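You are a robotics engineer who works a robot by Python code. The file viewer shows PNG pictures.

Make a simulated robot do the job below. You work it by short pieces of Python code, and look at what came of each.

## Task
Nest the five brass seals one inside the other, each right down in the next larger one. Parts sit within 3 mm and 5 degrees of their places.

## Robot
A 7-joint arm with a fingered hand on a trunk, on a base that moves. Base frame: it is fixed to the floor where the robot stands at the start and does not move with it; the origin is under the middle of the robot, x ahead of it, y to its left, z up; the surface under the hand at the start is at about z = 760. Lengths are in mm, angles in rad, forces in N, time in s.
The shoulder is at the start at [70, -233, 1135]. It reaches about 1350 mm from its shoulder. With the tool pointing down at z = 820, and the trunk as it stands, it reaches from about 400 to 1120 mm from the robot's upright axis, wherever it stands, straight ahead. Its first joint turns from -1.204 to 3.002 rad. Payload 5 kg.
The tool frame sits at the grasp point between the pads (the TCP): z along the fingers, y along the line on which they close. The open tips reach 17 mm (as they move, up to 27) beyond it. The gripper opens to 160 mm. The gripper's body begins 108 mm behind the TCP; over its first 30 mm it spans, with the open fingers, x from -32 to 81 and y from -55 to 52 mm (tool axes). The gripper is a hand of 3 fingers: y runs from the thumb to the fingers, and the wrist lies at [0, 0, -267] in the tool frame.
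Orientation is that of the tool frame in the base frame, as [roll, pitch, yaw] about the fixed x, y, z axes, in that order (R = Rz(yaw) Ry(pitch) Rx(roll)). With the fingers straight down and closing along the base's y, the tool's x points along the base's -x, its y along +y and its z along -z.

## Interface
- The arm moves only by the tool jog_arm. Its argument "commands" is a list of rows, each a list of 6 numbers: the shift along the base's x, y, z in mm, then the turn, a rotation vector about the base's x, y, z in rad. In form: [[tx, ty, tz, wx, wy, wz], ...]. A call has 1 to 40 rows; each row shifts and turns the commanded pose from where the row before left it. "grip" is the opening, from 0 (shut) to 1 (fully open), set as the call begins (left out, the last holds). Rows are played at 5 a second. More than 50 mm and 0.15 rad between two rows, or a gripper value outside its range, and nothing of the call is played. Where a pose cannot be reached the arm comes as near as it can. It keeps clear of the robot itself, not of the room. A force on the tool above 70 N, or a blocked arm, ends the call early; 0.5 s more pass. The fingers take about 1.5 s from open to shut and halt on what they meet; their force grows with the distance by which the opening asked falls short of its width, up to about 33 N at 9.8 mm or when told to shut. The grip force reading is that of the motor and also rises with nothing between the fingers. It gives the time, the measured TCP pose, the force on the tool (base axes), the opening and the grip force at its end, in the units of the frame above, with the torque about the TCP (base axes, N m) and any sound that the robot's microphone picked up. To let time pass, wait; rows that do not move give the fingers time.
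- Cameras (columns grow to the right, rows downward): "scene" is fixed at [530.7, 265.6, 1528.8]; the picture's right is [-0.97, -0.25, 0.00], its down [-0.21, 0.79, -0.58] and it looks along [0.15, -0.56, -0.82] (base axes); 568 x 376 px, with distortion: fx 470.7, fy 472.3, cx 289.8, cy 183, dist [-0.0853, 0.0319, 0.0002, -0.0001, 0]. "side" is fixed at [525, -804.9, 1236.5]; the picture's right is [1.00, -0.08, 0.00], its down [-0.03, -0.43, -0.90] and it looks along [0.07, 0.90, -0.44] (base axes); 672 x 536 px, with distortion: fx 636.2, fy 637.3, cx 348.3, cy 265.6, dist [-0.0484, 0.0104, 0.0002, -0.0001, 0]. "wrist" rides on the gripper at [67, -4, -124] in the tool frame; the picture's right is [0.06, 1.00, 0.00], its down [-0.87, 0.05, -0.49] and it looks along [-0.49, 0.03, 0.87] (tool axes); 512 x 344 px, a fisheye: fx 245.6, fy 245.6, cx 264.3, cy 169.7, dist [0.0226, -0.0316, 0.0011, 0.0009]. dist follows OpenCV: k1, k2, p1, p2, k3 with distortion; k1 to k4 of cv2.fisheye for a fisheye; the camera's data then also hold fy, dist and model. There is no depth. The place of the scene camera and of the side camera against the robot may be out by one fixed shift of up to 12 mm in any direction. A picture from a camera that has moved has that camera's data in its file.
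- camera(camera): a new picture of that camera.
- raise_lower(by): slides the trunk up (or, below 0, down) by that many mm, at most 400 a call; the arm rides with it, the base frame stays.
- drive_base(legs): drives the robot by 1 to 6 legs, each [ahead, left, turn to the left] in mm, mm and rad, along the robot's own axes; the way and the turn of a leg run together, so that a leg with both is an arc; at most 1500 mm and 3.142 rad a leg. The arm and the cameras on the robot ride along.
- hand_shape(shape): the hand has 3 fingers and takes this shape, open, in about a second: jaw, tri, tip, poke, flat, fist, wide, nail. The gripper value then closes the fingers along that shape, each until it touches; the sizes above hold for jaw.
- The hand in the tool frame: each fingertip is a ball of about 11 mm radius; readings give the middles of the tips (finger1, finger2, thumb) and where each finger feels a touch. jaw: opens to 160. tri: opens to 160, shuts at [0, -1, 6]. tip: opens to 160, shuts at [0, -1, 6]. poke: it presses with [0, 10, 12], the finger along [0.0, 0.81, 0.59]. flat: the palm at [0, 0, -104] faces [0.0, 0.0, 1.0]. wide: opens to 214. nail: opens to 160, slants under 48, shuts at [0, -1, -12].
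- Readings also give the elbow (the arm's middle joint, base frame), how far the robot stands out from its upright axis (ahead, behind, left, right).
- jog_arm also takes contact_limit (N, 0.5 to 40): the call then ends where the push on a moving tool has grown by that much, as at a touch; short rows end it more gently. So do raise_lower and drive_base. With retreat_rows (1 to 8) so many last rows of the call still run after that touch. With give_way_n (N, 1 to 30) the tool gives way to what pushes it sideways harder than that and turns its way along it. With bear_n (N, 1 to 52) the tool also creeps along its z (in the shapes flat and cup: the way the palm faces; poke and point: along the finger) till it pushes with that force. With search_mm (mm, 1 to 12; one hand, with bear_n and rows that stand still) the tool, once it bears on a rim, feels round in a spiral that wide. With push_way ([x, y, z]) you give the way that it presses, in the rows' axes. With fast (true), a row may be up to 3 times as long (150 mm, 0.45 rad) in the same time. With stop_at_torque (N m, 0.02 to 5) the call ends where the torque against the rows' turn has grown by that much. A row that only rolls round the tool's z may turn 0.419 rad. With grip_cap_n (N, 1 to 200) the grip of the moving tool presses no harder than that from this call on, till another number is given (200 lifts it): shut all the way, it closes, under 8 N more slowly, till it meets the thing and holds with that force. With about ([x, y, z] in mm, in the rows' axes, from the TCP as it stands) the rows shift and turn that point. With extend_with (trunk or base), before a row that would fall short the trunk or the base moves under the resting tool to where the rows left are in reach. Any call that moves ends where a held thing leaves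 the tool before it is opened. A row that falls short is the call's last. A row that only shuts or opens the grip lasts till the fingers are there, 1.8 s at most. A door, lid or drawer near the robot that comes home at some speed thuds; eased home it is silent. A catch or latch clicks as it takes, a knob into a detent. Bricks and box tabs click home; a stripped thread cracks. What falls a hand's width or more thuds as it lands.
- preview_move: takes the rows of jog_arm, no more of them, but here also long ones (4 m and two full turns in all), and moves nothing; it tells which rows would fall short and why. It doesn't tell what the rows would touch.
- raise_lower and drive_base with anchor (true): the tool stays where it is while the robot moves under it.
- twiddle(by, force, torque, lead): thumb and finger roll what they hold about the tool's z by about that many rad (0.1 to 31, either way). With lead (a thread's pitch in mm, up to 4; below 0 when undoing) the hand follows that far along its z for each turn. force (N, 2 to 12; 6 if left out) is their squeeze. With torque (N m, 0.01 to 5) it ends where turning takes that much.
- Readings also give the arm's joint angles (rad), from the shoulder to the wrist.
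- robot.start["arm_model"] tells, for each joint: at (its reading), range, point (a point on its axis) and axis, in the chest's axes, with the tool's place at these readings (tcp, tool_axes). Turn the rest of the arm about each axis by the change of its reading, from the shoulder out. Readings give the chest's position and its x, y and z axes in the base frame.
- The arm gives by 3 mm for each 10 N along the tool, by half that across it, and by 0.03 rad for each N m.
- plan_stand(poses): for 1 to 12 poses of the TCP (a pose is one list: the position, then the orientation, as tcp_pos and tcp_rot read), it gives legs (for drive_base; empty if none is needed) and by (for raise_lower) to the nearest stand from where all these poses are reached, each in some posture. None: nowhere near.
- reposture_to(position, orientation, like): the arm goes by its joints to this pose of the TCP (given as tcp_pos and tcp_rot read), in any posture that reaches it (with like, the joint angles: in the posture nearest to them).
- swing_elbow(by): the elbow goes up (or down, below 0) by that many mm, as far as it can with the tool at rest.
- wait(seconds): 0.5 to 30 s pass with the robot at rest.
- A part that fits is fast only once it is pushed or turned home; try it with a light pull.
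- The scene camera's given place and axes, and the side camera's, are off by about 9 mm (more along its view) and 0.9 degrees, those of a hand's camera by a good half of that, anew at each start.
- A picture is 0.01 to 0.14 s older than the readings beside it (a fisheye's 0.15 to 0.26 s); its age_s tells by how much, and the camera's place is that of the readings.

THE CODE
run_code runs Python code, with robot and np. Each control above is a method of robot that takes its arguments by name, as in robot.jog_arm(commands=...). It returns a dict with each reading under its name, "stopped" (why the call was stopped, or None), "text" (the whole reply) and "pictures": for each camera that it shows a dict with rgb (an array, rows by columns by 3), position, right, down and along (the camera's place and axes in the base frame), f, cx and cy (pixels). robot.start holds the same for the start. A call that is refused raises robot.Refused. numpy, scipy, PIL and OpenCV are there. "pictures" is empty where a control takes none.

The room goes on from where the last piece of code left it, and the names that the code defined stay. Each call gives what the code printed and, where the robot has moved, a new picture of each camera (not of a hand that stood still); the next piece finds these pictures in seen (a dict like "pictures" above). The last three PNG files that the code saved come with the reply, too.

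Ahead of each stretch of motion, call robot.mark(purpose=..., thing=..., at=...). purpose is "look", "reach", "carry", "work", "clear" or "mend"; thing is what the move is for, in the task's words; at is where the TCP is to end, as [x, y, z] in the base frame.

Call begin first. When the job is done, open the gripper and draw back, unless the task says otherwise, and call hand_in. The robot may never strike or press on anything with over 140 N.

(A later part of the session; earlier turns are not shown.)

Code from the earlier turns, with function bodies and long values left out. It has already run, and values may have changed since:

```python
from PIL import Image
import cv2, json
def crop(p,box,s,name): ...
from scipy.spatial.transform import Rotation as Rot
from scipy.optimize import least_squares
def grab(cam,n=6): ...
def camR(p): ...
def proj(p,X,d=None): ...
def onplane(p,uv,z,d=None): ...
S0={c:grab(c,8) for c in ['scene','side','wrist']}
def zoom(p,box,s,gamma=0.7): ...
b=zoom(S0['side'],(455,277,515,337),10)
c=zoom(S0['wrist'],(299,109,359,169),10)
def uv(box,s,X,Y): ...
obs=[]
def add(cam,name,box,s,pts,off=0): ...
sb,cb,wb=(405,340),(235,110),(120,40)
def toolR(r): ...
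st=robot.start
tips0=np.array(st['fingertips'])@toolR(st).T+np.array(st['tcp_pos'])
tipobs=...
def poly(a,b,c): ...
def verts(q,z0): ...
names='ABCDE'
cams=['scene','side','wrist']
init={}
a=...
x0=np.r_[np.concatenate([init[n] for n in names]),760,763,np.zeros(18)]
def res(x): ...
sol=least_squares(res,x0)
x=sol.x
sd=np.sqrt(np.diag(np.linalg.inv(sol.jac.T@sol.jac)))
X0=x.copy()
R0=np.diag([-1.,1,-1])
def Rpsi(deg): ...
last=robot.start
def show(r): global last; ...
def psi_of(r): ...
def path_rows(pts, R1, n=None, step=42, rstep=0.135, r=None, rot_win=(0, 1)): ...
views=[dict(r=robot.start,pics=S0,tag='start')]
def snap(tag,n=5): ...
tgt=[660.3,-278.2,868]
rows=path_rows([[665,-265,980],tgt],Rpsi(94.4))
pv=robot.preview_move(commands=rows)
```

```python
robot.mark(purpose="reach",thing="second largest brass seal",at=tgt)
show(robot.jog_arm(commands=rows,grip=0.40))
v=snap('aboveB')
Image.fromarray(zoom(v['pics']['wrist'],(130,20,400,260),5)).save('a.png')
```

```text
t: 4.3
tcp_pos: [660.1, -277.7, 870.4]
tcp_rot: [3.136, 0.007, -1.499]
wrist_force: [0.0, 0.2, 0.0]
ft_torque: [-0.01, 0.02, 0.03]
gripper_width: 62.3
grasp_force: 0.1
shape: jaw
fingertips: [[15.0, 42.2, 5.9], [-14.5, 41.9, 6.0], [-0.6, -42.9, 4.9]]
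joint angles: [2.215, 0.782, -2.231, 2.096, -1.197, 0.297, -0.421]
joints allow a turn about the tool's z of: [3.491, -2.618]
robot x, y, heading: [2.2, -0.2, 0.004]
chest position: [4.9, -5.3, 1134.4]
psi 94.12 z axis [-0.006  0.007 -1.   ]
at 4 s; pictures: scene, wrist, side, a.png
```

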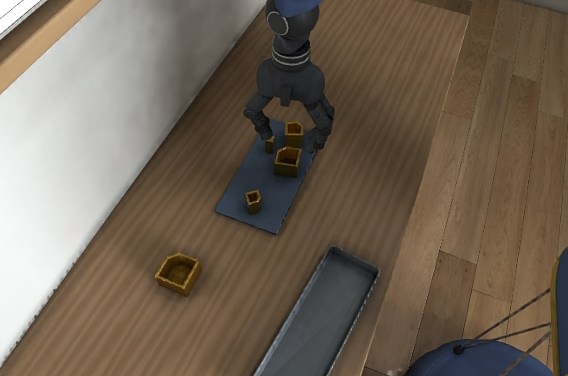

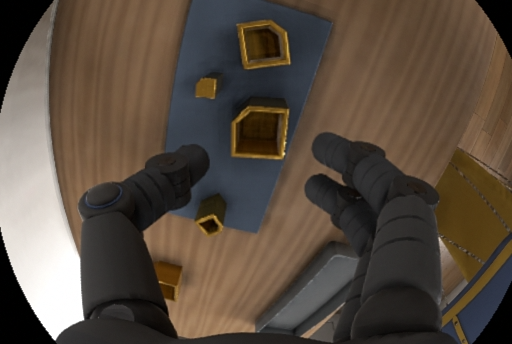

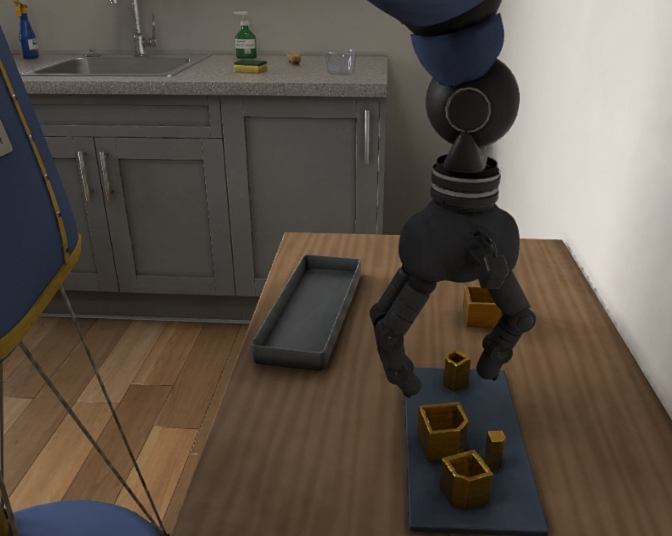

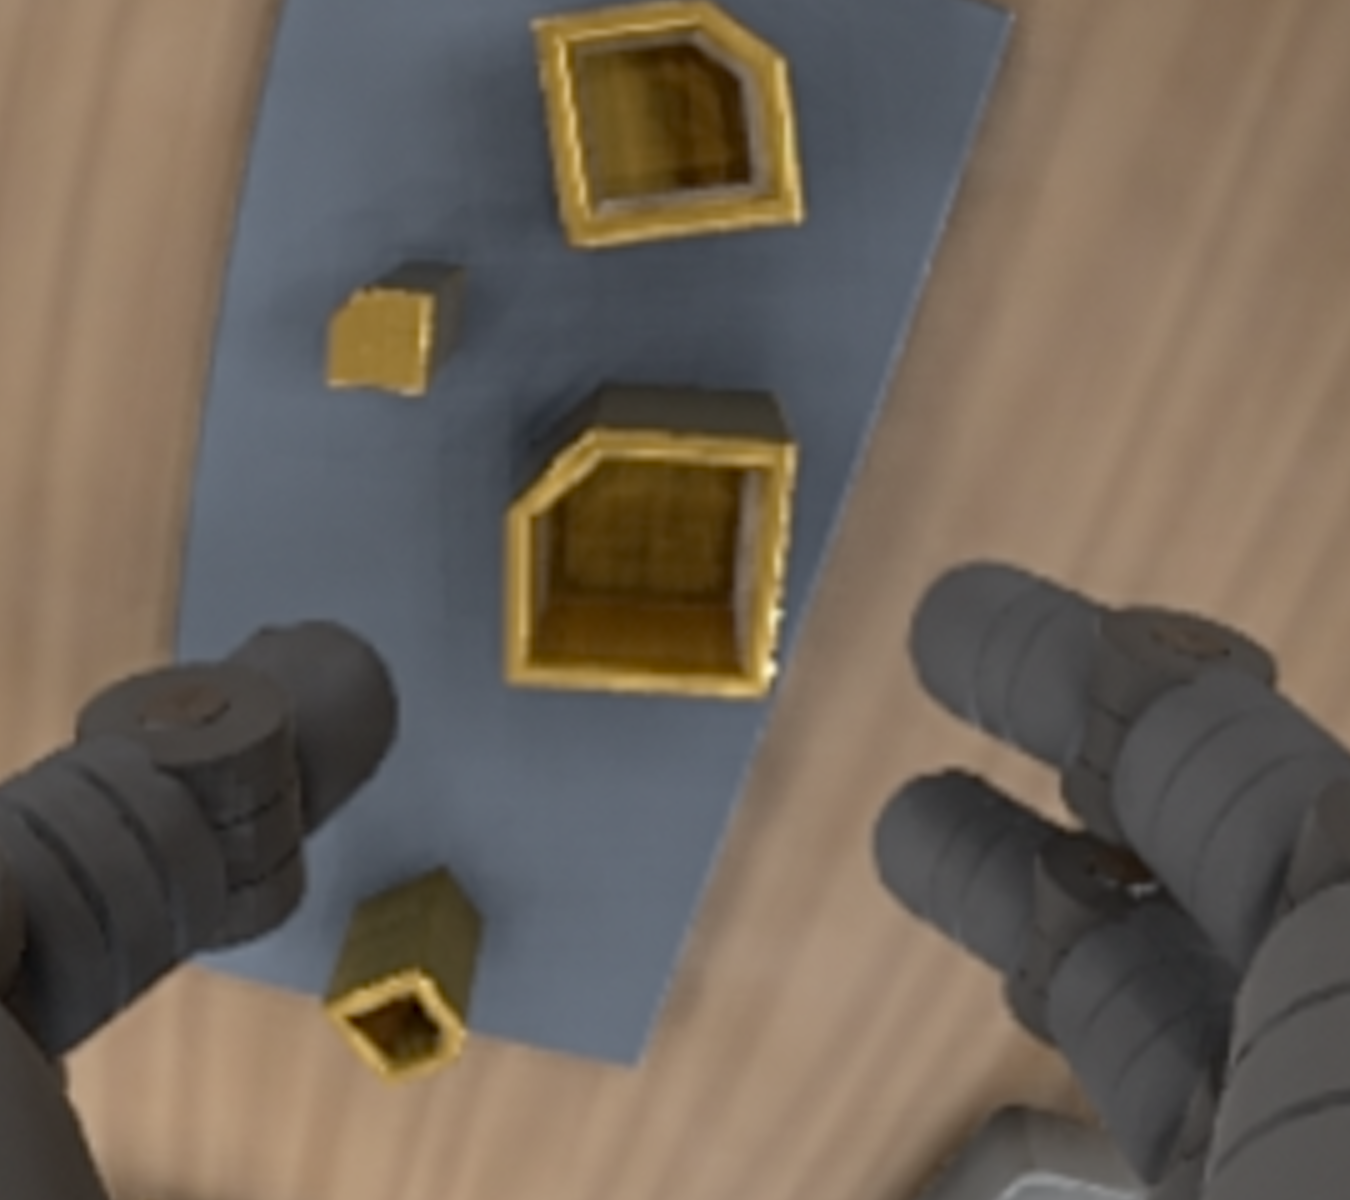

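```python
wb=(130,20)
obs2=[]
def add2(vi,cam,name,box,s,pts):
    for k,(X,Y) in pts.items(): obs2.append((vi,cam,name,k,uv(box,s,X,Y)))
for c,n,k,u in obs: obs2.append((0,c,n,k,u))
add2(1,'wrist','B',wb,5,{0:(586,428),1:(505,511),2:(505,685),3:(772,699),4:(798,441),9:(777,390),5:(601,384)})
add2(1,'wrist','C',wb,5,{0:(783,54),1:(708,0),2:(531,20),3:(571,248),4:(804,222)})
add2(1,'wrist','E',wb,5,{0:(356,288),1:(330,318),2:(327,386),3:(425,395),4:(434,290),9:(466,266)})
add2(1,'wrist','D',wb,5,{0:(458,1058),1:(467,1028),2:(421,968),3:(325,1005),4:(391,1085),7:(445,866)})
tipobs2=[(0,c,k,u) for c,k,u in tipobs]+[(1,'wrist',0,uv(wb,5,988,637)),(1,'wrist',1,uv(wb,5,945,843)),(1,'wrist',2,uv(wb,5,315,703))]
def tipsW(r): return np.array(r['fingertips'])@toolR(r).T+np.array(r['tcp_pos'])
def res(x):
    Q={n:x[7*i:7*i+7] for i,n in enumerate(names)}; zt,zm=x[35:37]; D={c:x[37+6*i:43+6*i] for i,c in enumerate(cams)}
    V={n:verts(Q[n],zt if n=='A' else zm) for n in names}
    r=[(proj(views[vi]['pics'][c],V[n][k],D[c])[0]-u)/0.4 for vi,c,n,k,u in obs2]
    r+=[(proj(views[vi]['pics'][c],tipsW(views[vi]['r'])[k],D[c])[0]-u)/1.0 for vi,c,k,u in tipobs2]
    for c in cams:
        s=0.55 if c=='wrist' else 1
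        r+=[D[c][:3]/(8*s),D[c][3:]/(0.011*s)]
    r+=[[(zt-760)/8,(zm-zt-3)/2.5]]
    return np.concatenate(r)
sol=least_squares(res,X0); x=sol.x
sd=np.sqrt(np.diag(np.linalg.inv(sol.jac.T@sol.jac)))
for i,n in enumerate(names): print(n,x[7*i:7*i+7],np.degrees(x[7*i+2]),sd[7*i:7*i+7])
print(x[35:37],sd[35:37]); print(x[37:].reshape(3,6)); print(np.sqrt(np.mean(sol.fun**2)))
print(sol.fun[2*len(obs):2*len(obs2)]); print(sol.fun[2*len(obs2):2*len(obs2)+24])
X1=x.copy()
for v in views:
    r=v['r']; p=v['pics']['wrist']; R=toolR(r)
    print(R.T@(p['position']-np.array(r['tcp_pos'])), camR(p)@R)
print(views[1]['r']['tcp_pos'],views[1]['r']['tcp_rot'])
Image.fromarray(zoom(views[1]['pics']['side'],(360,280,560,520),5,0.5)).save('a.png')
Image.fromarray(zoom(views[1]['pics']['scene'],(230,80,350,200),8,0.6)).save('b.png')
```

```text
A [780.876  -0.093  -1.693  55.572  55.191  16.003  37.043] -96.9841397287611 [0.703 0.802 0.005 0.43  0.37  0.354 0.515]
B [ 660.889 -277.079   -1.483   46.131   46.341   13.765   37.581] -84.96776045201759 [0.298 0.328 0.004 0.266 0.251 0.208 0.335]
C [ 667.053 -349.546   -2.866   35.851   36.04    10.342   37.37 ] -164.2011534208146 [0.383 0.286 0.005 0.227 0.242 0.17  0.334]
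D [ 697.399 -167.362    2.178   26.076   25.329    7.827   36.918] 124.793996368086 [0.32  0.437 0.008 0.282 0.281 0.278 0.359]
E [ 707.707 -309.93    -1.545   16.36    16.457    4.632   37.364] -88.52077800046625 [0.304 0.3   0.01  0.242 0.22  0.213 0.33 ]
[763.774 771.244] [1.246 1.024]
[[  1.152   6.09  -12.216   0.01   -0.017   0.012]
 [ -6.101  -7.642   0.76   -0.      0.003   0.002]
 [  2.46   -1.793  -7.494  -0.005  -0.011   0.009]]
0.9710115690537516
[ 2.877  1.099 -0.134 -1.341 -0.175  0.118 -1.093 -0.558 -0.989  0.412 -0.644 -0.02   0.732 -1.988  0.707  1.307 -0.95  -1.191  1.304  0.657 -1.07
  1.215 -0.347 -0.329  1.087  0.064 -0.791 -1.419 -0.549  0.246  0.444 -0.628 -0.909  1.476  1.007 -1.199 -0.687  2.321  0.359 -0.271 -0.133 -0.2
 -0.872  0.52   0.16   0.387  0.706 -0.718]
[-0.095  1.098 -0.877  0.302 -0.516  0.602 -0.46  -0.494 -0.315  0.236  0.498 -0.721 -0.99   0.349 -2.032 -0.578  1.087 -0.581  1.442  0.579  0.999
 -0.652 -1.533  1.663]
[  66.577   -3.887 -124.703] [[ 0.059  0.998  0.001]
 [-0.869  0.052 -0.493]
 [-0.492  0.028  0.87 ]]
[  66.479   -4.489 -123.995] [[ 0.062  0.998  0.001]
 [-0.869  0.055 -0.492]
 [-0.491  0.029  0.871]]
[660.1, -277.7, 870.4] [3.136, 0.007, -1.499]
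at 4 s; pictures: a.png, b.png
```

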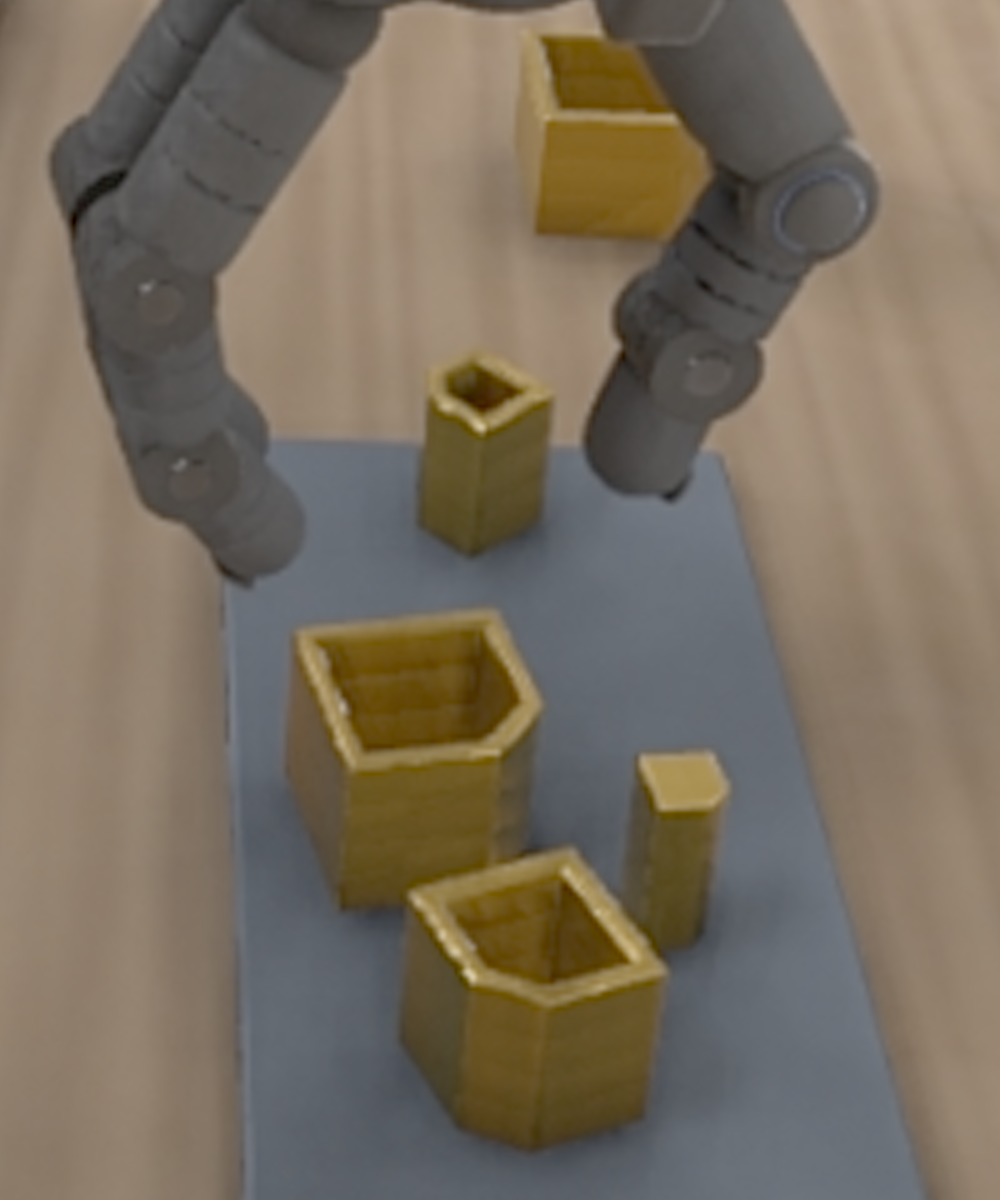

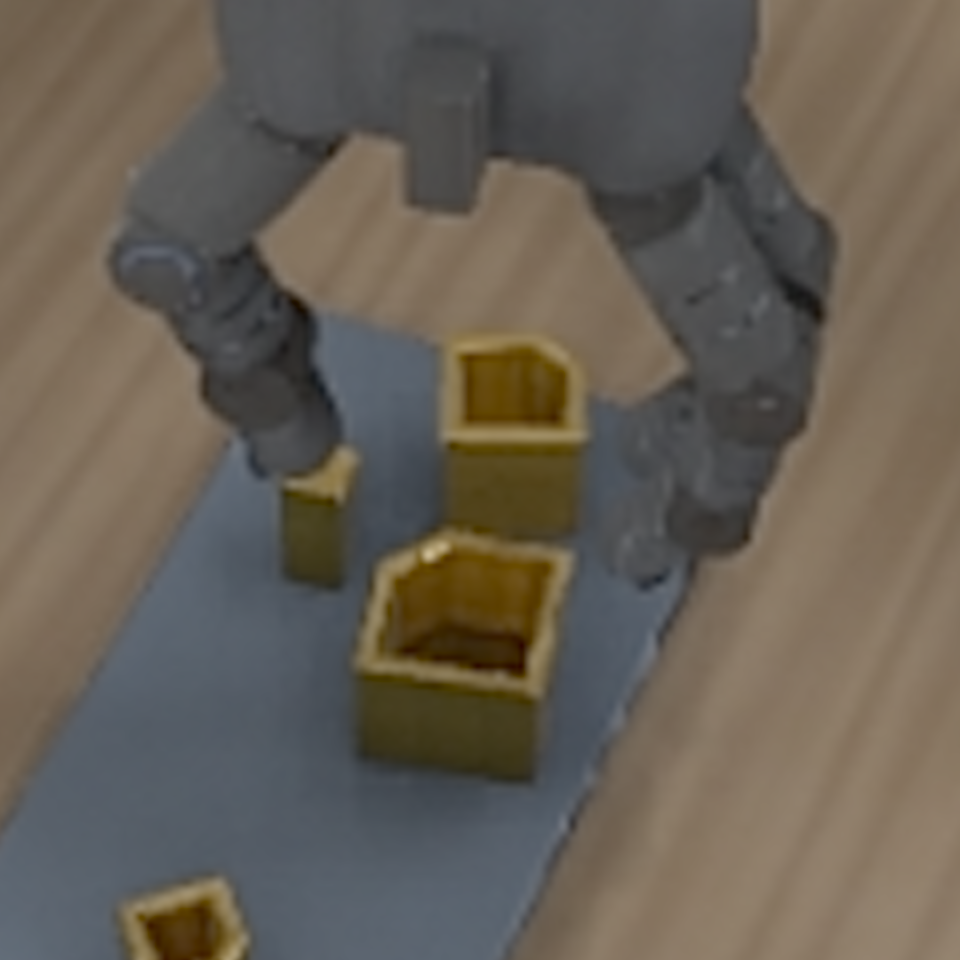

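```python
from scipy.ndimage import map_coordinates, gaussian_filter1d
def ipoly(a,c,w): return poly(a-2*w,a-2*w,c-w*(2-2**.5))
def poseR(q): return Rot.from_rotvec([q[4],q[5],0]).as_matrix()@Rot.from_euler('z',q[3]).as_matrix()
def localV(sh):
    a,c,h,w=sh[:4]; O=poly(a,a,c); I=ipoly(a,c,w)
    return np.vstack([np.c_[O,np.full(5,h)],np.c_[O,np.zeros(5)],np.c_[I,np.full(5,h)]])
def worldV(sh,q): return localV(sh)@poseR(q).T+q[:3]
def campos(p,d): return np.array(p['position'])+camR(p).T@d[:3]
NRM=np.array([[.70711,.70711],[0,1],[-1,0],[0,-1],[1,0]])
def inside(sh,q,X,hollow,m=0.25):
    L=(X-q[:3])@poseR(q); a,c,h,w=sh[:4]
    off=np.array([(a-c)/2**.5,a/2,a/2,a/2,a/2]); s=(L[...,:2]@NRM.T-off).max(-1)
    ins=(s<-m)&(L[...,2]>m)&(L[...,2]<h-m)
    if hollow: ins&=(s>-w+m)|(L[...,2]<3)
    return ins
def fingerpts(r):
    out=[]
    for t in np.array(r['fingertips']):
        sg=np.sign(t[1]) if abs(t[1])>3 else 1
        k=max(0,1-abs(t[1])/95)
        ch=[t,t+[0,sg*28*k,-21],np.array([t[0],t[1]+sg*52*k,-55]),np.array([t[0],sg*40,-108])]
        for (p0,p1),rad in zip(zip(ch[:-1],ch[1:]),[(13,17),(17,19),(19,19)]):
            for u in np.linspace(0,1,6): out.append([*(p0+(p1-p0)*u),rad[0]+(rad[1]-rad[0])*u])
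    for yy in(-25,0,25):
        for zz in range(-135,-400,-25): out.append([0,yy,zz,38])
    out=np.array(out); out[:,:3]=out[:,:3]@toolR(r).T+r['tcp_pos']; return out
TT=np.r_[np.arange(0.6,12,0.5),np.arange(12,150,1.5)]
def visible(X,C,objs,r):
    d=C-X; L=np.linalg.norm(d,axis=1,keepdims=True); d=d/L
    S=X[:,None]+d[:,None]*TT[None,:,None]; ok=np.ones(len(X),bool)
    for n,(sh,q) in objs.items(): ok&=~(inside(sh,q,S,n!='E')&(TT[None]<L)).any(1)
    F=fingerpts(r); v=F[None,:,:3]-X[:,None]; t=np.clip((v*d[:,None]).sum(-1),0,L)
    ok&=~(np.linalg.norm(v-t[...,None]*d[:,None],axis=-1)<F[None,:,3]).any(1)
    return ok
def find_edges(v,cam,d,objs,which,rng=1.6):
    p=v['pics'][cam]; im=p['rgb']; C=campos(p,d); out=[]
    lum=0.6*im[...,0]+0.4*im[...,1]; blu=im[...,2]
    for n in which:
        sh,q=objs[n]; V=worldV(sh,q); R=poseR(q); N=np.c_[NRM,np.zeros(5)]@R.T
        front=[N[i]@(C-V[i])>0 for i in range(5)]
        E=[]
        for i in range(5):
            j=(i+1)%5
            E.append((i,j,'t',-N[i]))
            if n!='E': E.append((10+i,10+j,'i',N[i]))
            if front[i]: E.append((5+i,5+j,'b',R[:,2]))
            if front[i]!=front[i-1]: E.append((i,5+i,'v',(V[j]-V[i]) if front[i] else (V[(i-1)%5]-V[i])))
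        for i,j,kind,inw in E:
            U=proj(p,V[[i,j]],d); Lp=np.linalg.norm(U[1]-U[0])
            if Lp<5: continue
            m=max(1,int((Lp-3)/2)); ts=(1.5+(np.arange(m)+.5)*(Lp-3)/m)/Lp
            X=V[i]+ts[:,None]*(V[j]-V[i]); e=(V[j]-V[i])/np.linalg.norm(V[j]-V[i]); inw=inw/np.linalg.norm(inw)
            u=proj(p,X,d); tg=proj(p,X+e*.1,d)-u; sc=np.linalg.norm(tg,axis=1,keepdims=True); tg/=sc
            nr=np.c_[-tg[:,1],tg[:,0]]; sg=np.sign(((proj(p,X+inw*.1,d)-u)*nr).sum(1)); nr*=sg[:,None]
            ok=visible(X,C,objs,v['r'])&visible(X+e*.15/sc,C,objs,v['r'])&visible(X-e*.15/sc,C,objs,v['r'])
            ok&=(u[:,0]>4)&(u[:,1]>4)&(u[:,0]<im.shape[1]-5)&(u[:,1]<im.shape[0]-5)
            ss=np.arange(-rng-1,rng+1.01,0.1)
            for k in np.where(ok)[0]:
                G=u[k]+ss[:,None,None]*nr[k]+np.array([-.8,0,.8])[None,:,None]*tg[k]
                x0,y0=np.maximum(np.floor(u[k]).astype(int)-12,0)
                ch=lum if kind in 'ti' else -blu
                pr=map_coordinates(ch[y0:y0+25,x0:x0+25],[G[...,1]-y0,G[...,0]-x0],order=3,mode='nearest').mean(1)
                g=gaussian_filter1d(pr,3,order=1,mode='nearest')*10
                w=g*np.exp(-.5*(ss/(rng*1.2))**2); pk=[a for a in range(10,len(ss)-10) if g[a]>=g[a-1] and g[a]>g[a+1]]
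                if not pk: continue
                a=max(pk,key=lambda a:w[a])
                if g[a]<(8 if kind in 'ti' else 5): continue
                o=ss[a]+0.1*0.5*(g[a-1]-g[a+1])/(g[a-1]-2*g[a]+g[a+1])
                out.append((n,i,j,ts[k],*(u[k]+o*nr[k]),*nr[k],kind))
    return out
def pack(ed):
    o={}
    for n in set(e[0] for e in ed):
        L=[e for e in ed if e[0]==n]; A=np.array([e[1:8] for e in L],float)
        o[n]=(A[:,0].astype(int),A[:,1].astype(int),A[:,2:3],A[:,3:5],A[:,5:7],np.array([e[8] for e in L]))
    return o
def edge_res(p,d,V,pk):
    i,j,t,u,nr,kind=pk
    return ((proj(p,V[i]*(1-t)+V[j]*t,d)-u)*nr).sum(1)
def overlay(v,cam,d,objs,box,s,ed=None,gamma=.6):
    p=v['pics'][cam]; im=np.ascontiguousarray(zoom(p,box,s,gamma)); C=campos(p,d)
    f=lambda u:((u-np.array(box[:2])+.5)*s-.5)
    for n,(sh,q) in objs.items():
        V=worldV(sh,q)
        E=[(i,(i+1)%5) for i in range(5)]+[(5+i,5+(i+1)%5) for i in range(5)]+[(i,5+i) for i in range(5)]+([(10+i,10+(i+1)%5) for i in range(5)] if n!='E' else [])
        for i,j in E:
            X=V[i]+np.linspace(0,1,25)[:,None]*(V[j]-V[i]); ok=visible(X,C,objs,v['r'])
            for u in f(proj(p,X,d))[ok]: cv2.circle(im,(int(round(u[0])),int(round(u[1]))),1,(0,255,255),-1)
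    for e in ed or []:
        u=f(np.array(e[4:6])); cv2.circle(im,(int(round(u[0])),int(round(u[1]))),2,(255,0,0),-1)
    return im
SH={n:np.array([X1[7*i+3:7*i+5].mean(),X1[7*i+5],X1[7*i+6],4.2]) for i,n in enumerate(names)}
Q0={n:np.array([X1[7*i],X1[7*i+1],X1[35] if n=='A' else X1[36],X1[7*i+2],0,0]) for i,n in enumerate(names)}
DC={c:X1[37+6*i:43+6*i].copy() for i,c in enumerate(cams)}
objs={n:(SH[n],Q0[n]) for n in names}
ed=find_edges(views[1],'wrist',DC['wrist'],objs,names); print(len(ed))
Image.fromarray(overlay(views[1],'wrist',DC['wrist'],objs,(180,10,310,170),8,ed)).save('a.png')
ed=find_edges(views[0],'side',DC['side'],objs,names); print(len(ed))
Image.fromarray(overlay(views[0],'side',DC['side'],objs,(405,275,525,520),6,ed)).save('b.png')
```

```text
481
482
at 4 s; pictures: a.png, b.png
```

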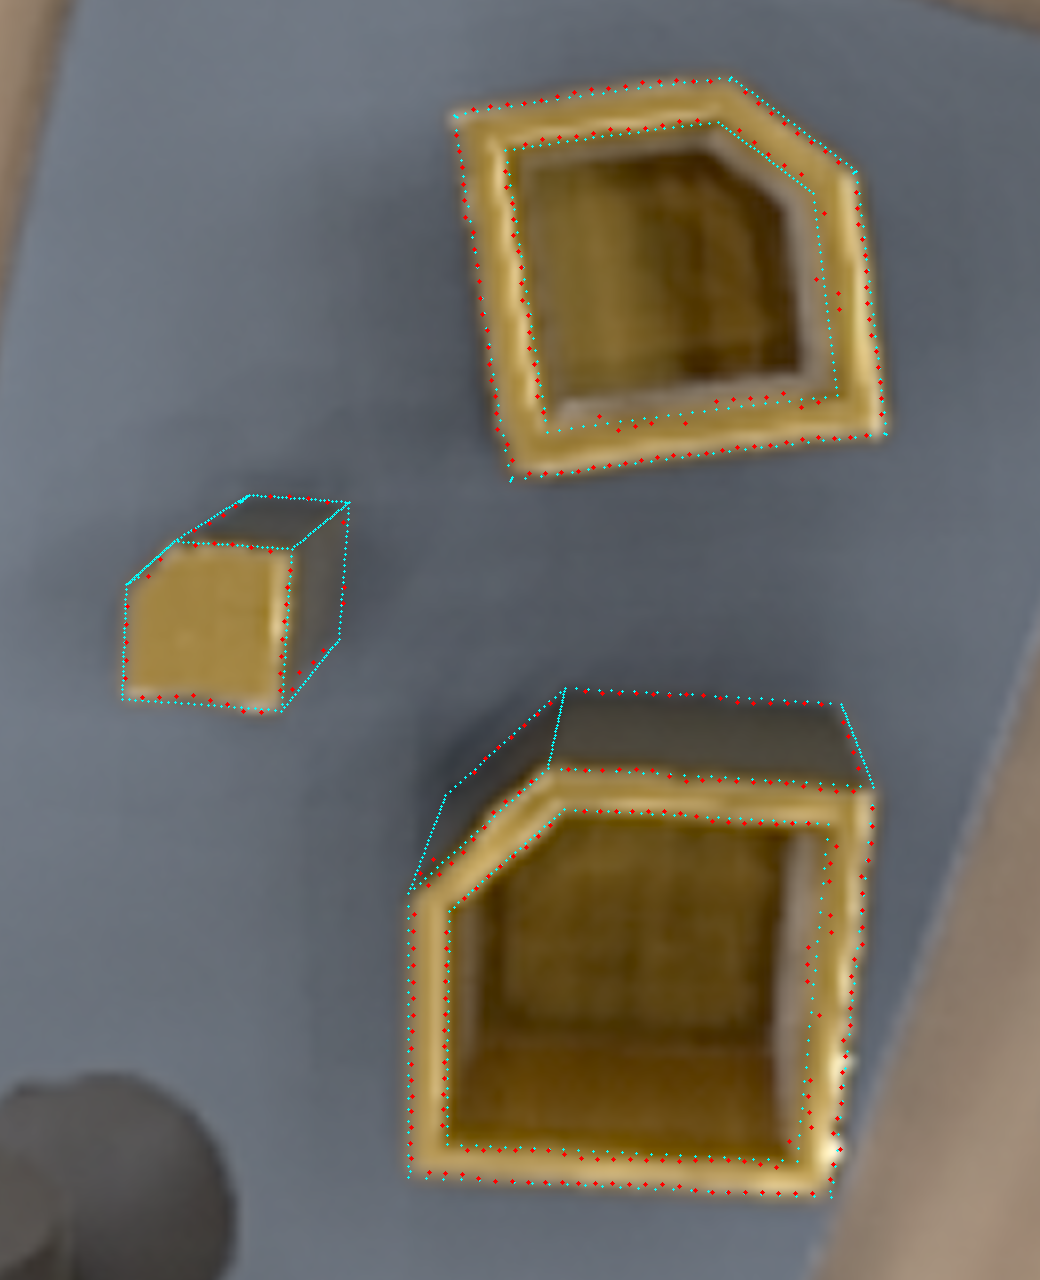

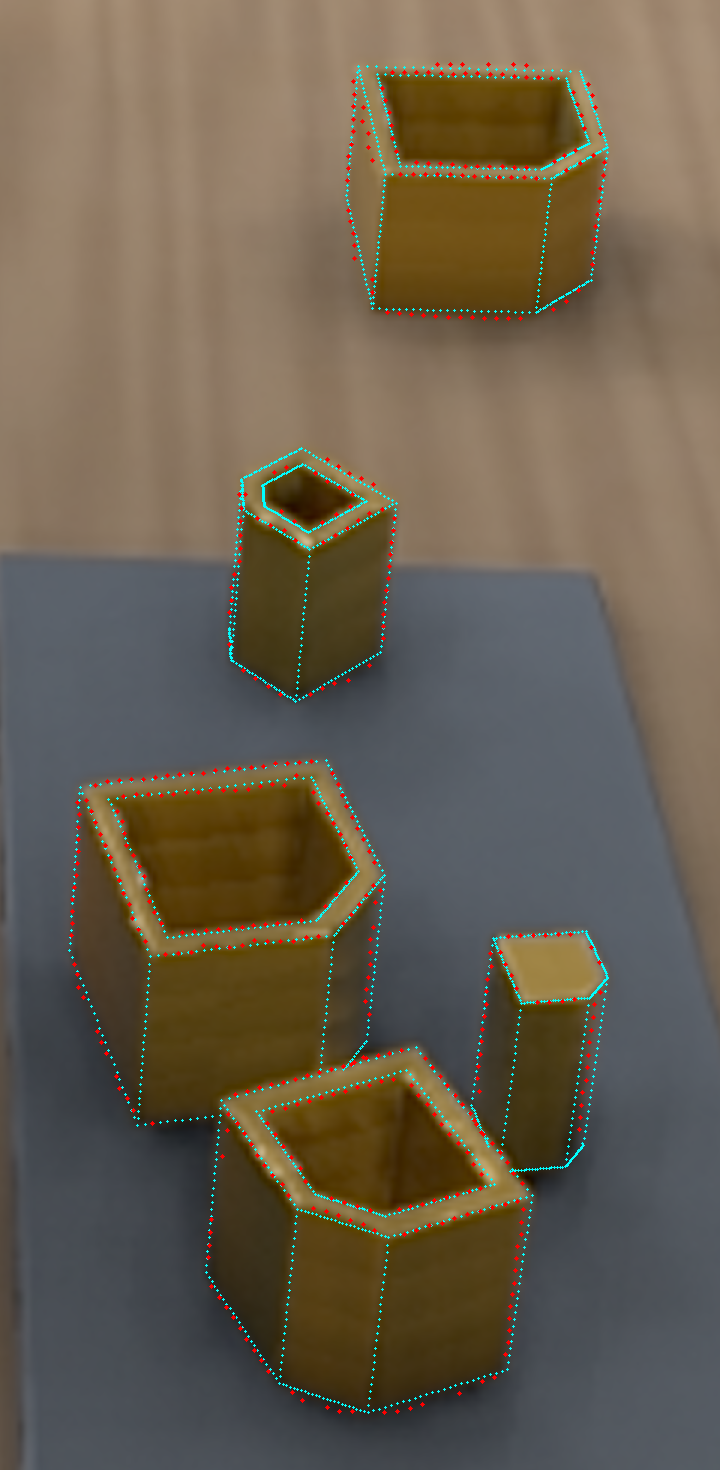

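```python
# parameter store
PV={}; PRI={}
for c in cams:
    s=0.55 if c=='wrist' else 1
    PV['cam_'+c]=DC[c].copy(); PRI['cam_'+c]=(np.zeros(6),np.r_[np.full(3,8*s),np.full(3,.011*s)])
for n in names:
    PV['sh_'+n]=SH[n].copy(); PRI['sh_'+n]=(SH[n].copy(),np.array([1,1,1,.5]))
    PV[n+'0']=Q0[n].copy(); PRI[n+'0']=(Q0[n].copy(),np.array([10,10,10,.3,1e-4,1e-4]))
def setview(vi,poses):
    views[vi]['poses']=dict(poses); PV.setdefault('v%d'%vi,np.zeros(6)); PRI['v%d'%vi]=(np.zeros(6),np.r_[np.full(3,.35),np.full(3,.0015)])
for vi in (0,1): setview(vi,{n:n+'0' for n in names})
def vd(vi,c,Pv=None):
    Pv=Pv or PV
    return Pv['cam_'+c]+(Pv['v%d'%vi] if c=='wrist' else 0)
def vobjs(vi): return {n:(PV['sh_'+n],PV[k]) for n,k in views[vi]['poses'].items()}
EDG={}
def redo(vi,c,which=None,rng=1.4):
    ed=find_edges(views[vi],c,vd(vi,c),vobjs(vi),which or list(views[vi]['poses']),rng); EDG[vi,c]=(ed,pack(ed)); return ed
SIG={'t':.45,'i':.5,'b':1.0,'v':.7}
extra=[lambda Pv:np.array([(Pv[n+'0'][2]-Pv['B0'][2])/.05 for n in 'CDE'])]
MAN=[]
def solve(keys,sets,tips=True,verbose=True,use_extra=True):
    x0=np.concatenate([PV[k] for k in keys]); idx=np.cumsum([0]+[len(PV[k]) for k in keys])
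    sg={(s,n):np.array([SIG[k] for k in pk[5]]) for s in sets for n,pk in EDG[s][1].items()}
    def f(x):
        Pv=dict(PV); Pv.update({k:x[idx[i]:idx[i+1]] for i,k in enumerate(keys)})
        r=[]
        for s in sets:
            vi,c=s; d=vd(vi,c,Pv); p=views[vi]['pics'][c]
            for n,pk in EDG[s][1].items():
                e=edge_res(p,d,worldV(Pv['sh_'+n],Pv[views[vi]['poses'][n]]),pk)
                e=np.sign(e)*0.45*np.sqrt(np.log1p((e/.45)**2))
                r.append(e/sg[s,n])
        if tips: r+=[(proj(views[vi]['pics'][c],tipsW(views[vi]['r'])[k],vd(vi,c,Pv))[0]-u)/1.0 for vi,c,k,u in tipobs2]
        r+=[(Pv[k]-PRI[k][0])/PRI[k][1] for k in keys]
        if use_extra: r+=[g(Pv) for g in extra]
        return np.concatenate(r)
    sol=least_squares(f,x0,x_scale='jac',max_nfev=25)
    sd=np.sqrt(np.diag(np.linalg.inv(sol.jac.T@sol.jac)))
    for i,k in enumerate(keys):
        PV[k]=sol.x[idx[i]:idx[i+1]].copy()
        if verbose:
            if k[0] in names: print(k,PV[k][:3],'yaw,tilts',np.degrees(PV[k][3:]),'sd',sd[idx[i]:idx[i]+3].round(2),np.degrees(sd[idx[i]+3:idx[i+1]]).round(2))
            else: print(k,PV[k],'sd',sd[idx[i]:idx[i+1]])
    if verbose: print('rms',np.sqrt(np.mean(sol.fun**2)),len(sol.fun))
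    return sol
tipobs2+=[(1,'side',0,uv((360,280),5,260,530)),(1,'side',2,uv((360,280),5,634,447))]
sets=[(0,c) for c in cams]+[(1,'wrist')]
import time; t0=time.time()
for it in range(2):
    for s in sets: redo(*s)
    solve(list(PV),sets,verbose=it==1)
print(time.time()-t0)
print([ (proj(views[vi]['pics'][c],tipsW(views[vi]['r'])[k],vd(vi,c))[0]-u).round(1) for vi,c,k,u in tipobs2])
```

```text
cam_scene [  0.813   7.37  -12.621   0.008  -0.018   0.01 ] sd [2.045 2.08  1.892 0.003 0.002 0.003]
cam_side [-7.421 -9.041  3.069  0.002  0.001  0.006] sd [1.77  1.405 1.486 0.002 0.003 0.002]
cam_wrist [ 2.348 -1.752 -7.376 -0.005 -0.01   0.008] sd [0.568 0.47  0.568 0.002 0.002 0.002]
sh_A [55.635 16.238 38.366  4.367] sd [0.215 0.379 0.425 0.13 ]
A0 [780.965  -0.86  763.049] yaw,tilts [-97.62   0.    -0.  ] sd [0.69 0.68 1.02] [0.34 0.01 0.01]
sh_B [45.47  13.527 38.227  3.816] sd [0.125 0.177 0.309 0.071]
B0 [ 660.763 -277.459  771.648] yaw,tilts [-85.516   0.     -0.   ] sd [0.31 0.37 0.76] [0.23 0.01 0.01]
sh_C [35.762 10.899 38.193  4.241] sd [0.118 0.191 0.324 0.081]
C0 [ 667.254 -349.822  771.646] yaw,tilts [-164.4    0.     0. ] sd [0.39 0.39 0.76] [0.27 0.01 0.01]
sh_D [25.706  7.96  37.66   4.22 ] sd [0.183 0.369 0.334 0.151]
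D0 [ 697.802 -168.164  771.647] yaw,tilts [126.008  -0.      0.   ] sd [0.36 0.42 0.76] [0.85 0.01 0.01]
sh_E [15.794  5.078 38.225  4.2  ] sd [0.136 0.346 0.359 0.5  ]
E0 [ 707.435 -310.498  771.65 ] yaw,tilts [-89.717   0.     -0.   ] sd [0.35 0.4  0.76] [1.12 0.01 0.01]
v0 [-0.113 -0.067  0.006  0.001  0.     0.001] sd [0.319 0.312 0.315 0.001 0.001 0.001]
v1 [ 0.128  0.056 -0.052 -0.001 -0.001 -0.   ] sd [0.318 0.312 0.315 0.001 0.001 0.001]
rms 0.5347570400404779 1665
30.119924306869507
[array([0.5, 0.4]), array([-0.2, -0.3]), array([0.5, 0.4]), array([-0.5, -0.2]), array([-0.3,  0.5]), array([ 0.2, -0.3]), array([-0.6,  0.1]), array([-1.5, -0.7]), array([ 1.6, -0.7]), array([1.4, 0.6]), array([ 1. , -0.6]), array([-1.6,  1.7]), array([-1.1,  1. ]), array([1.8, 0.6])]
at 4 s; pictures: none, as the robot has not moved
```

```python
tgt=[660.4,-277.5,808.0]
robot.mark(purpose="reach",thing="second largest brass seal",at=tgt)
rows=path_rows([tgt],Rpsi(94.5),step=20)
show(robot.jog_arm(commands=rows))
rpre=last
if last['stopped'] is None and abs(last['tcp_pos'][2]-808)<2.5:
    show(robot.jog_arm(commands=[[0]*6],grip=0.0,grip_cap_n=20))
v=snap('gripB')
Image.fromarray(zoom(v['pics']['wrist'],(150,20,380,260),5)).save('a.png')
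Image.fromarray(zoom(v['pics']['side'],(380,340,530,520),6,0.5)).save('b.png')
```

```text
t: 5.5
tcp_pos: [660.7, -276.8, 808.1]
tcp_rot: [-3.137, 0.0, -1.49]
wrist_force: [0.0, -0.3, 0.1]
ft_torque: [0.0, -0.02, -0.01]
gripper_width: 62.3
grasp_force: 0.0
shape: jaw
fingertips: [[15.0, 42.2, 5.9], [-14.5, 41.9, 6.0], [-0.6, -42.9, 4.9]]
joint angles: [2.117, 0.78, -2.244, 2.096, -1.154, 0.188, -0.422]
joints allow a turn about the tool's z of: [3.491, -2.618]
robot x, y, heading: [2.2, -0.2, 0.004]
chest position: [5.2, -5.4, 1134.4]
psi 94.63 z axis [ 0.005  0.    -1.   ]
t: 7.2
tcp_pos: [660.8, -276.7, 808.1]
tcp_rot: [-3.136, 0.0, -1.49]
wrist_force: [1.3, 0.5, 0.6]
mean force: [0.45, 0.03, 0.15]
ft_torque: [0.03, -0.02, 0.04]
gripper_width: 41.3
grasp_force: 19.9
shape: jaw
fingertips: [[14.7, 31.2, 5.7], [-13.9, 30.8, 5.5], [0.3, -32.9, 3.6]]
touch: [[15.3, 23.3, 6.0], [-14.6, 23.2, 5.9], [-0.2, -22.7, 4.1]]
joint angles: [2.117, 0.78, -2.244, 2.098, -1.152, 0.187, -0.422]
joints allow a turn about the tool's z of: [3.491, -2.618]
robot x, y, heading: [2.2, -0.2, 0.004]
chest position: [5.2, -5.3, 1134.4]
psi 94.63 z axis [ 0.006  0.    -1.   ]
at 7 s; pictures: scene, wrist, side, a.png, b.png
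```

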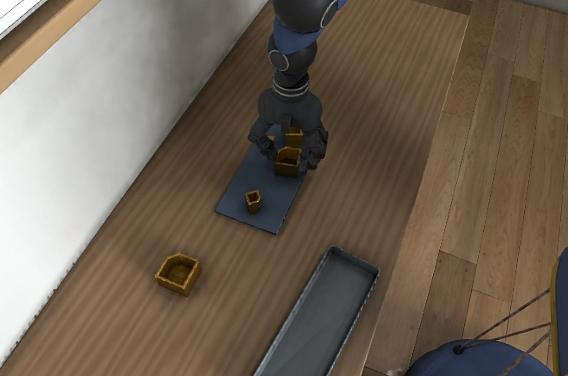

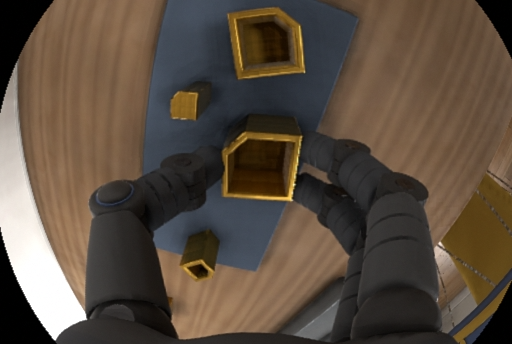

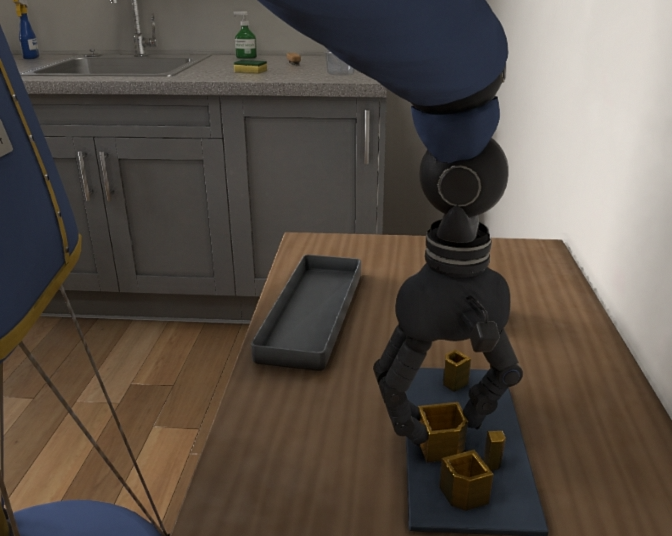

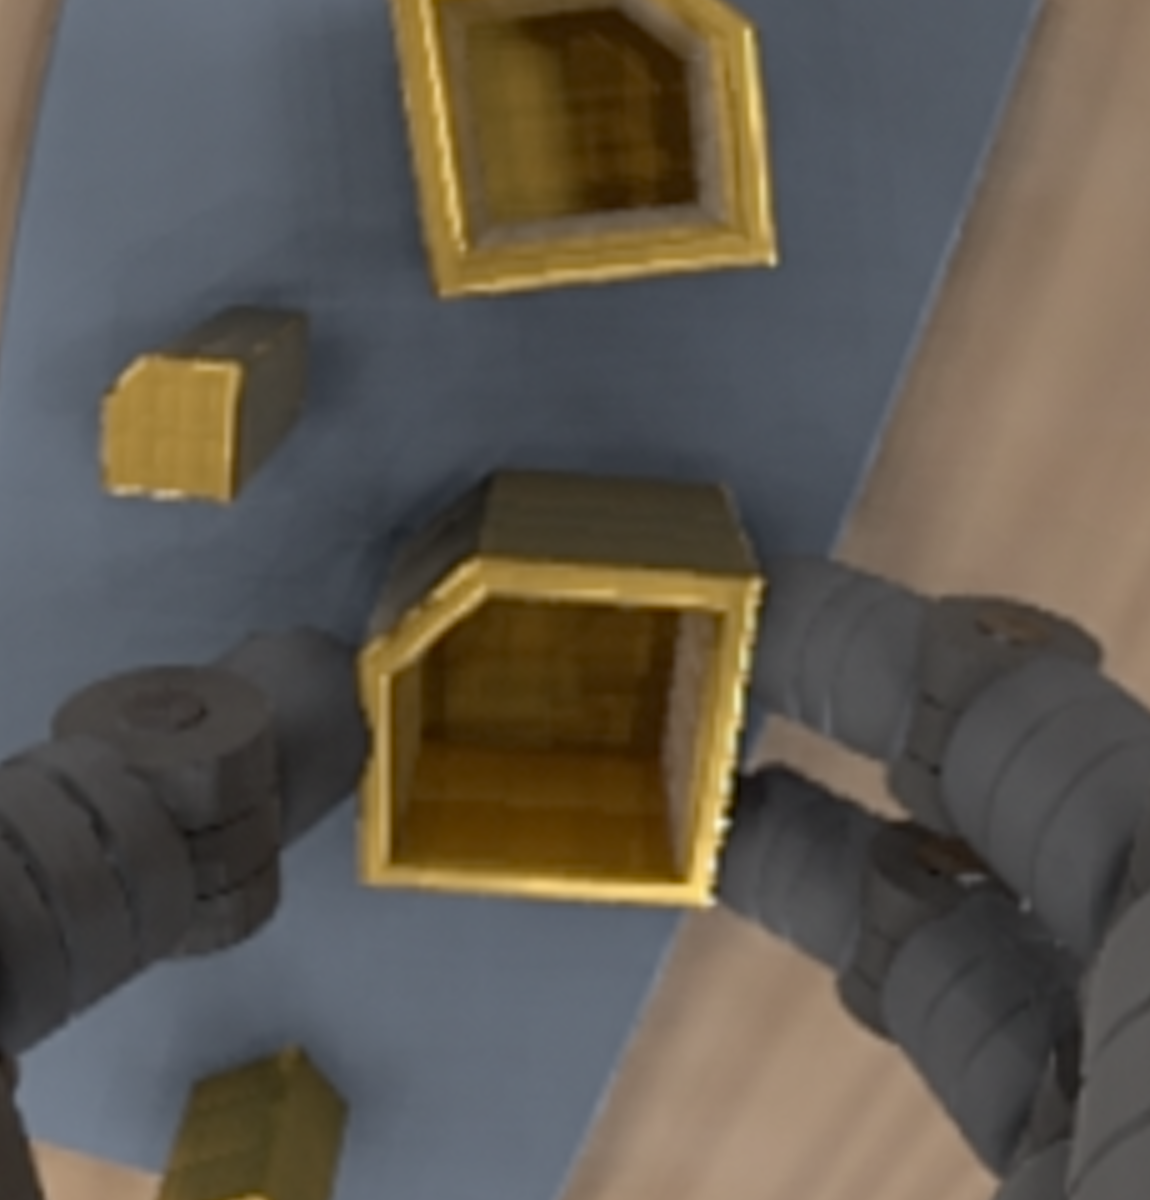

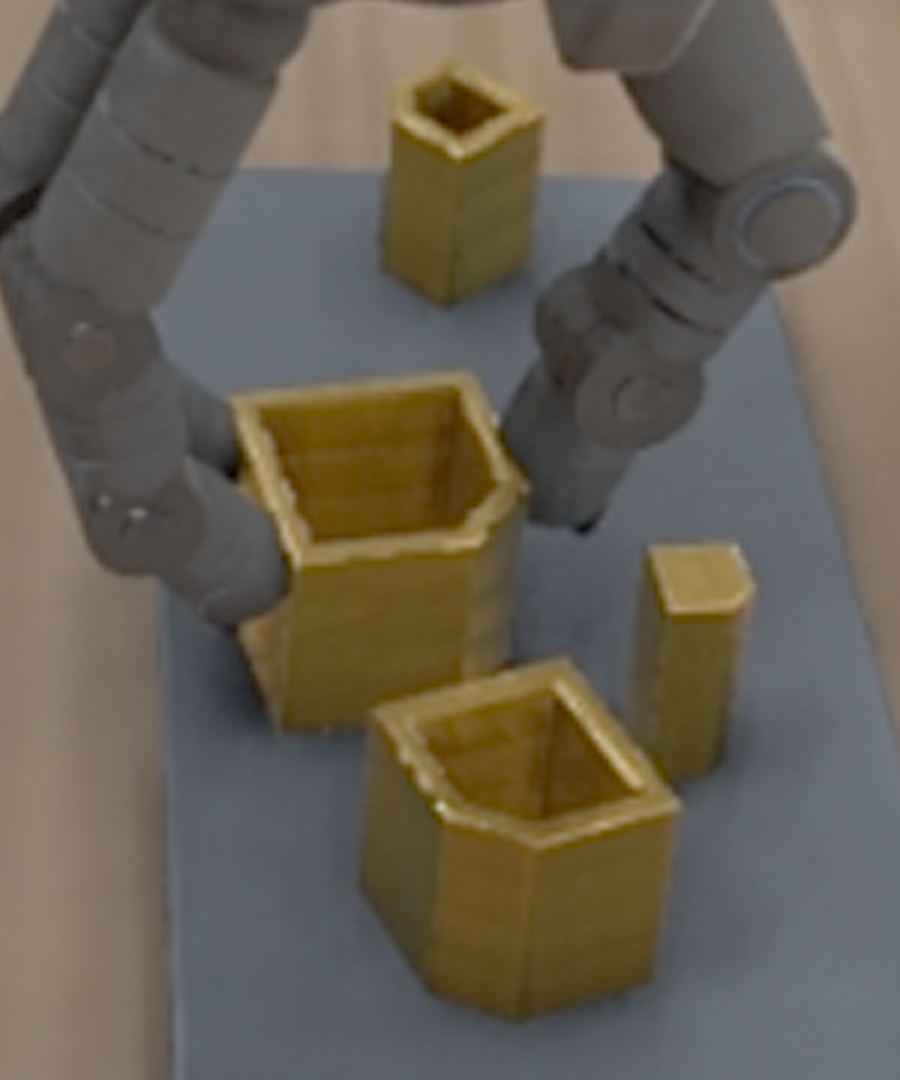

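```python
tgt=[781.0,-0.5,852.0]
robot.mark(purpose="carry",thing="second largest brass seal",at=tgt)
rows=path_rows([[661,-277,925],[700,-190,915],[781,-0.5,915],tgt],Rpsi(94.6-12.1),step=35,rot_win=(0.15,0.9))
print(np.cumsum(np.array(rows)[:,:3],0)+last['tcp_pos'])
show(robot.jog_arm(commands=rows))
v=snap('BoverA')
Image.fromarray(zoom(v['pics']['wrist'],(170,60,360,240),6)).save('a.png')
Image.fromarray(np.hstack([zoom(v['pics']['side'],(435,230,535,340),8,0.6),zoom(v['pics']['scene'],(125,205,225,315),8,0.6)])).save('b.png')
```

```text
[[ 661.043 -276.244  821.713]
 [ 662.216 -273.73   839.557]
 [ 665.501 -266.465  860.232]
 [ 672.284 -251.233  879.862]
 [ 682.417 -228.259  894.049]
 [ 694.48  -200.726  902.337]
 [ 707.421 -171.042  906.233]
 [ 720.603 -140.689  906.95 ]
 [ 733.548 -110.79   905.206]
 [ 745.831  -82.342  901.382]
 [ 757.054  -56.292  895.614]
 [ 766.806  -33.607  887.822]
 [ 774.587  -15.475  877.68 ]
 [ 779.565   -3.854  864.955]
 [ 781.      -0.5    852.   ]]
t: 10.7
tcp_pos: [779.8, -0.6, 851.8]
tcp_rot: [3.138, -0.003, -1.701]
wrist_force: [0.5, -0.1, -2.5]
ft_torque: [-0.03, 0.0, -0.05]
gripper_width: 41.1
grasp_force: 19.5
shape: jaw
fingertips: [[14.7, 31.2, 5.7], [-13.9, 30.8, 5.5], [0.9, -31.3, 3.7]]
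touch: [[14.8, 23.5, 6.1], [-15.2, 23.1, 6.1], [-1.0, -23.1, 5.4]]
joint angles: [2.014, 0.274, -2.066, 1.689, -1.162, 0.377, -0.056]
joints allow a turn about the tool's z of: [3.142, -3.142]
robot x, y, heading: [2.2, -0.2, 0.004]
chest position: [7.0, -2.2, 1135.5]
psi 82.54 z axis [-0.004 -0.003 -1.   ]
at 11 s; pictures: scene, wrist, side, a.png, b.png
```

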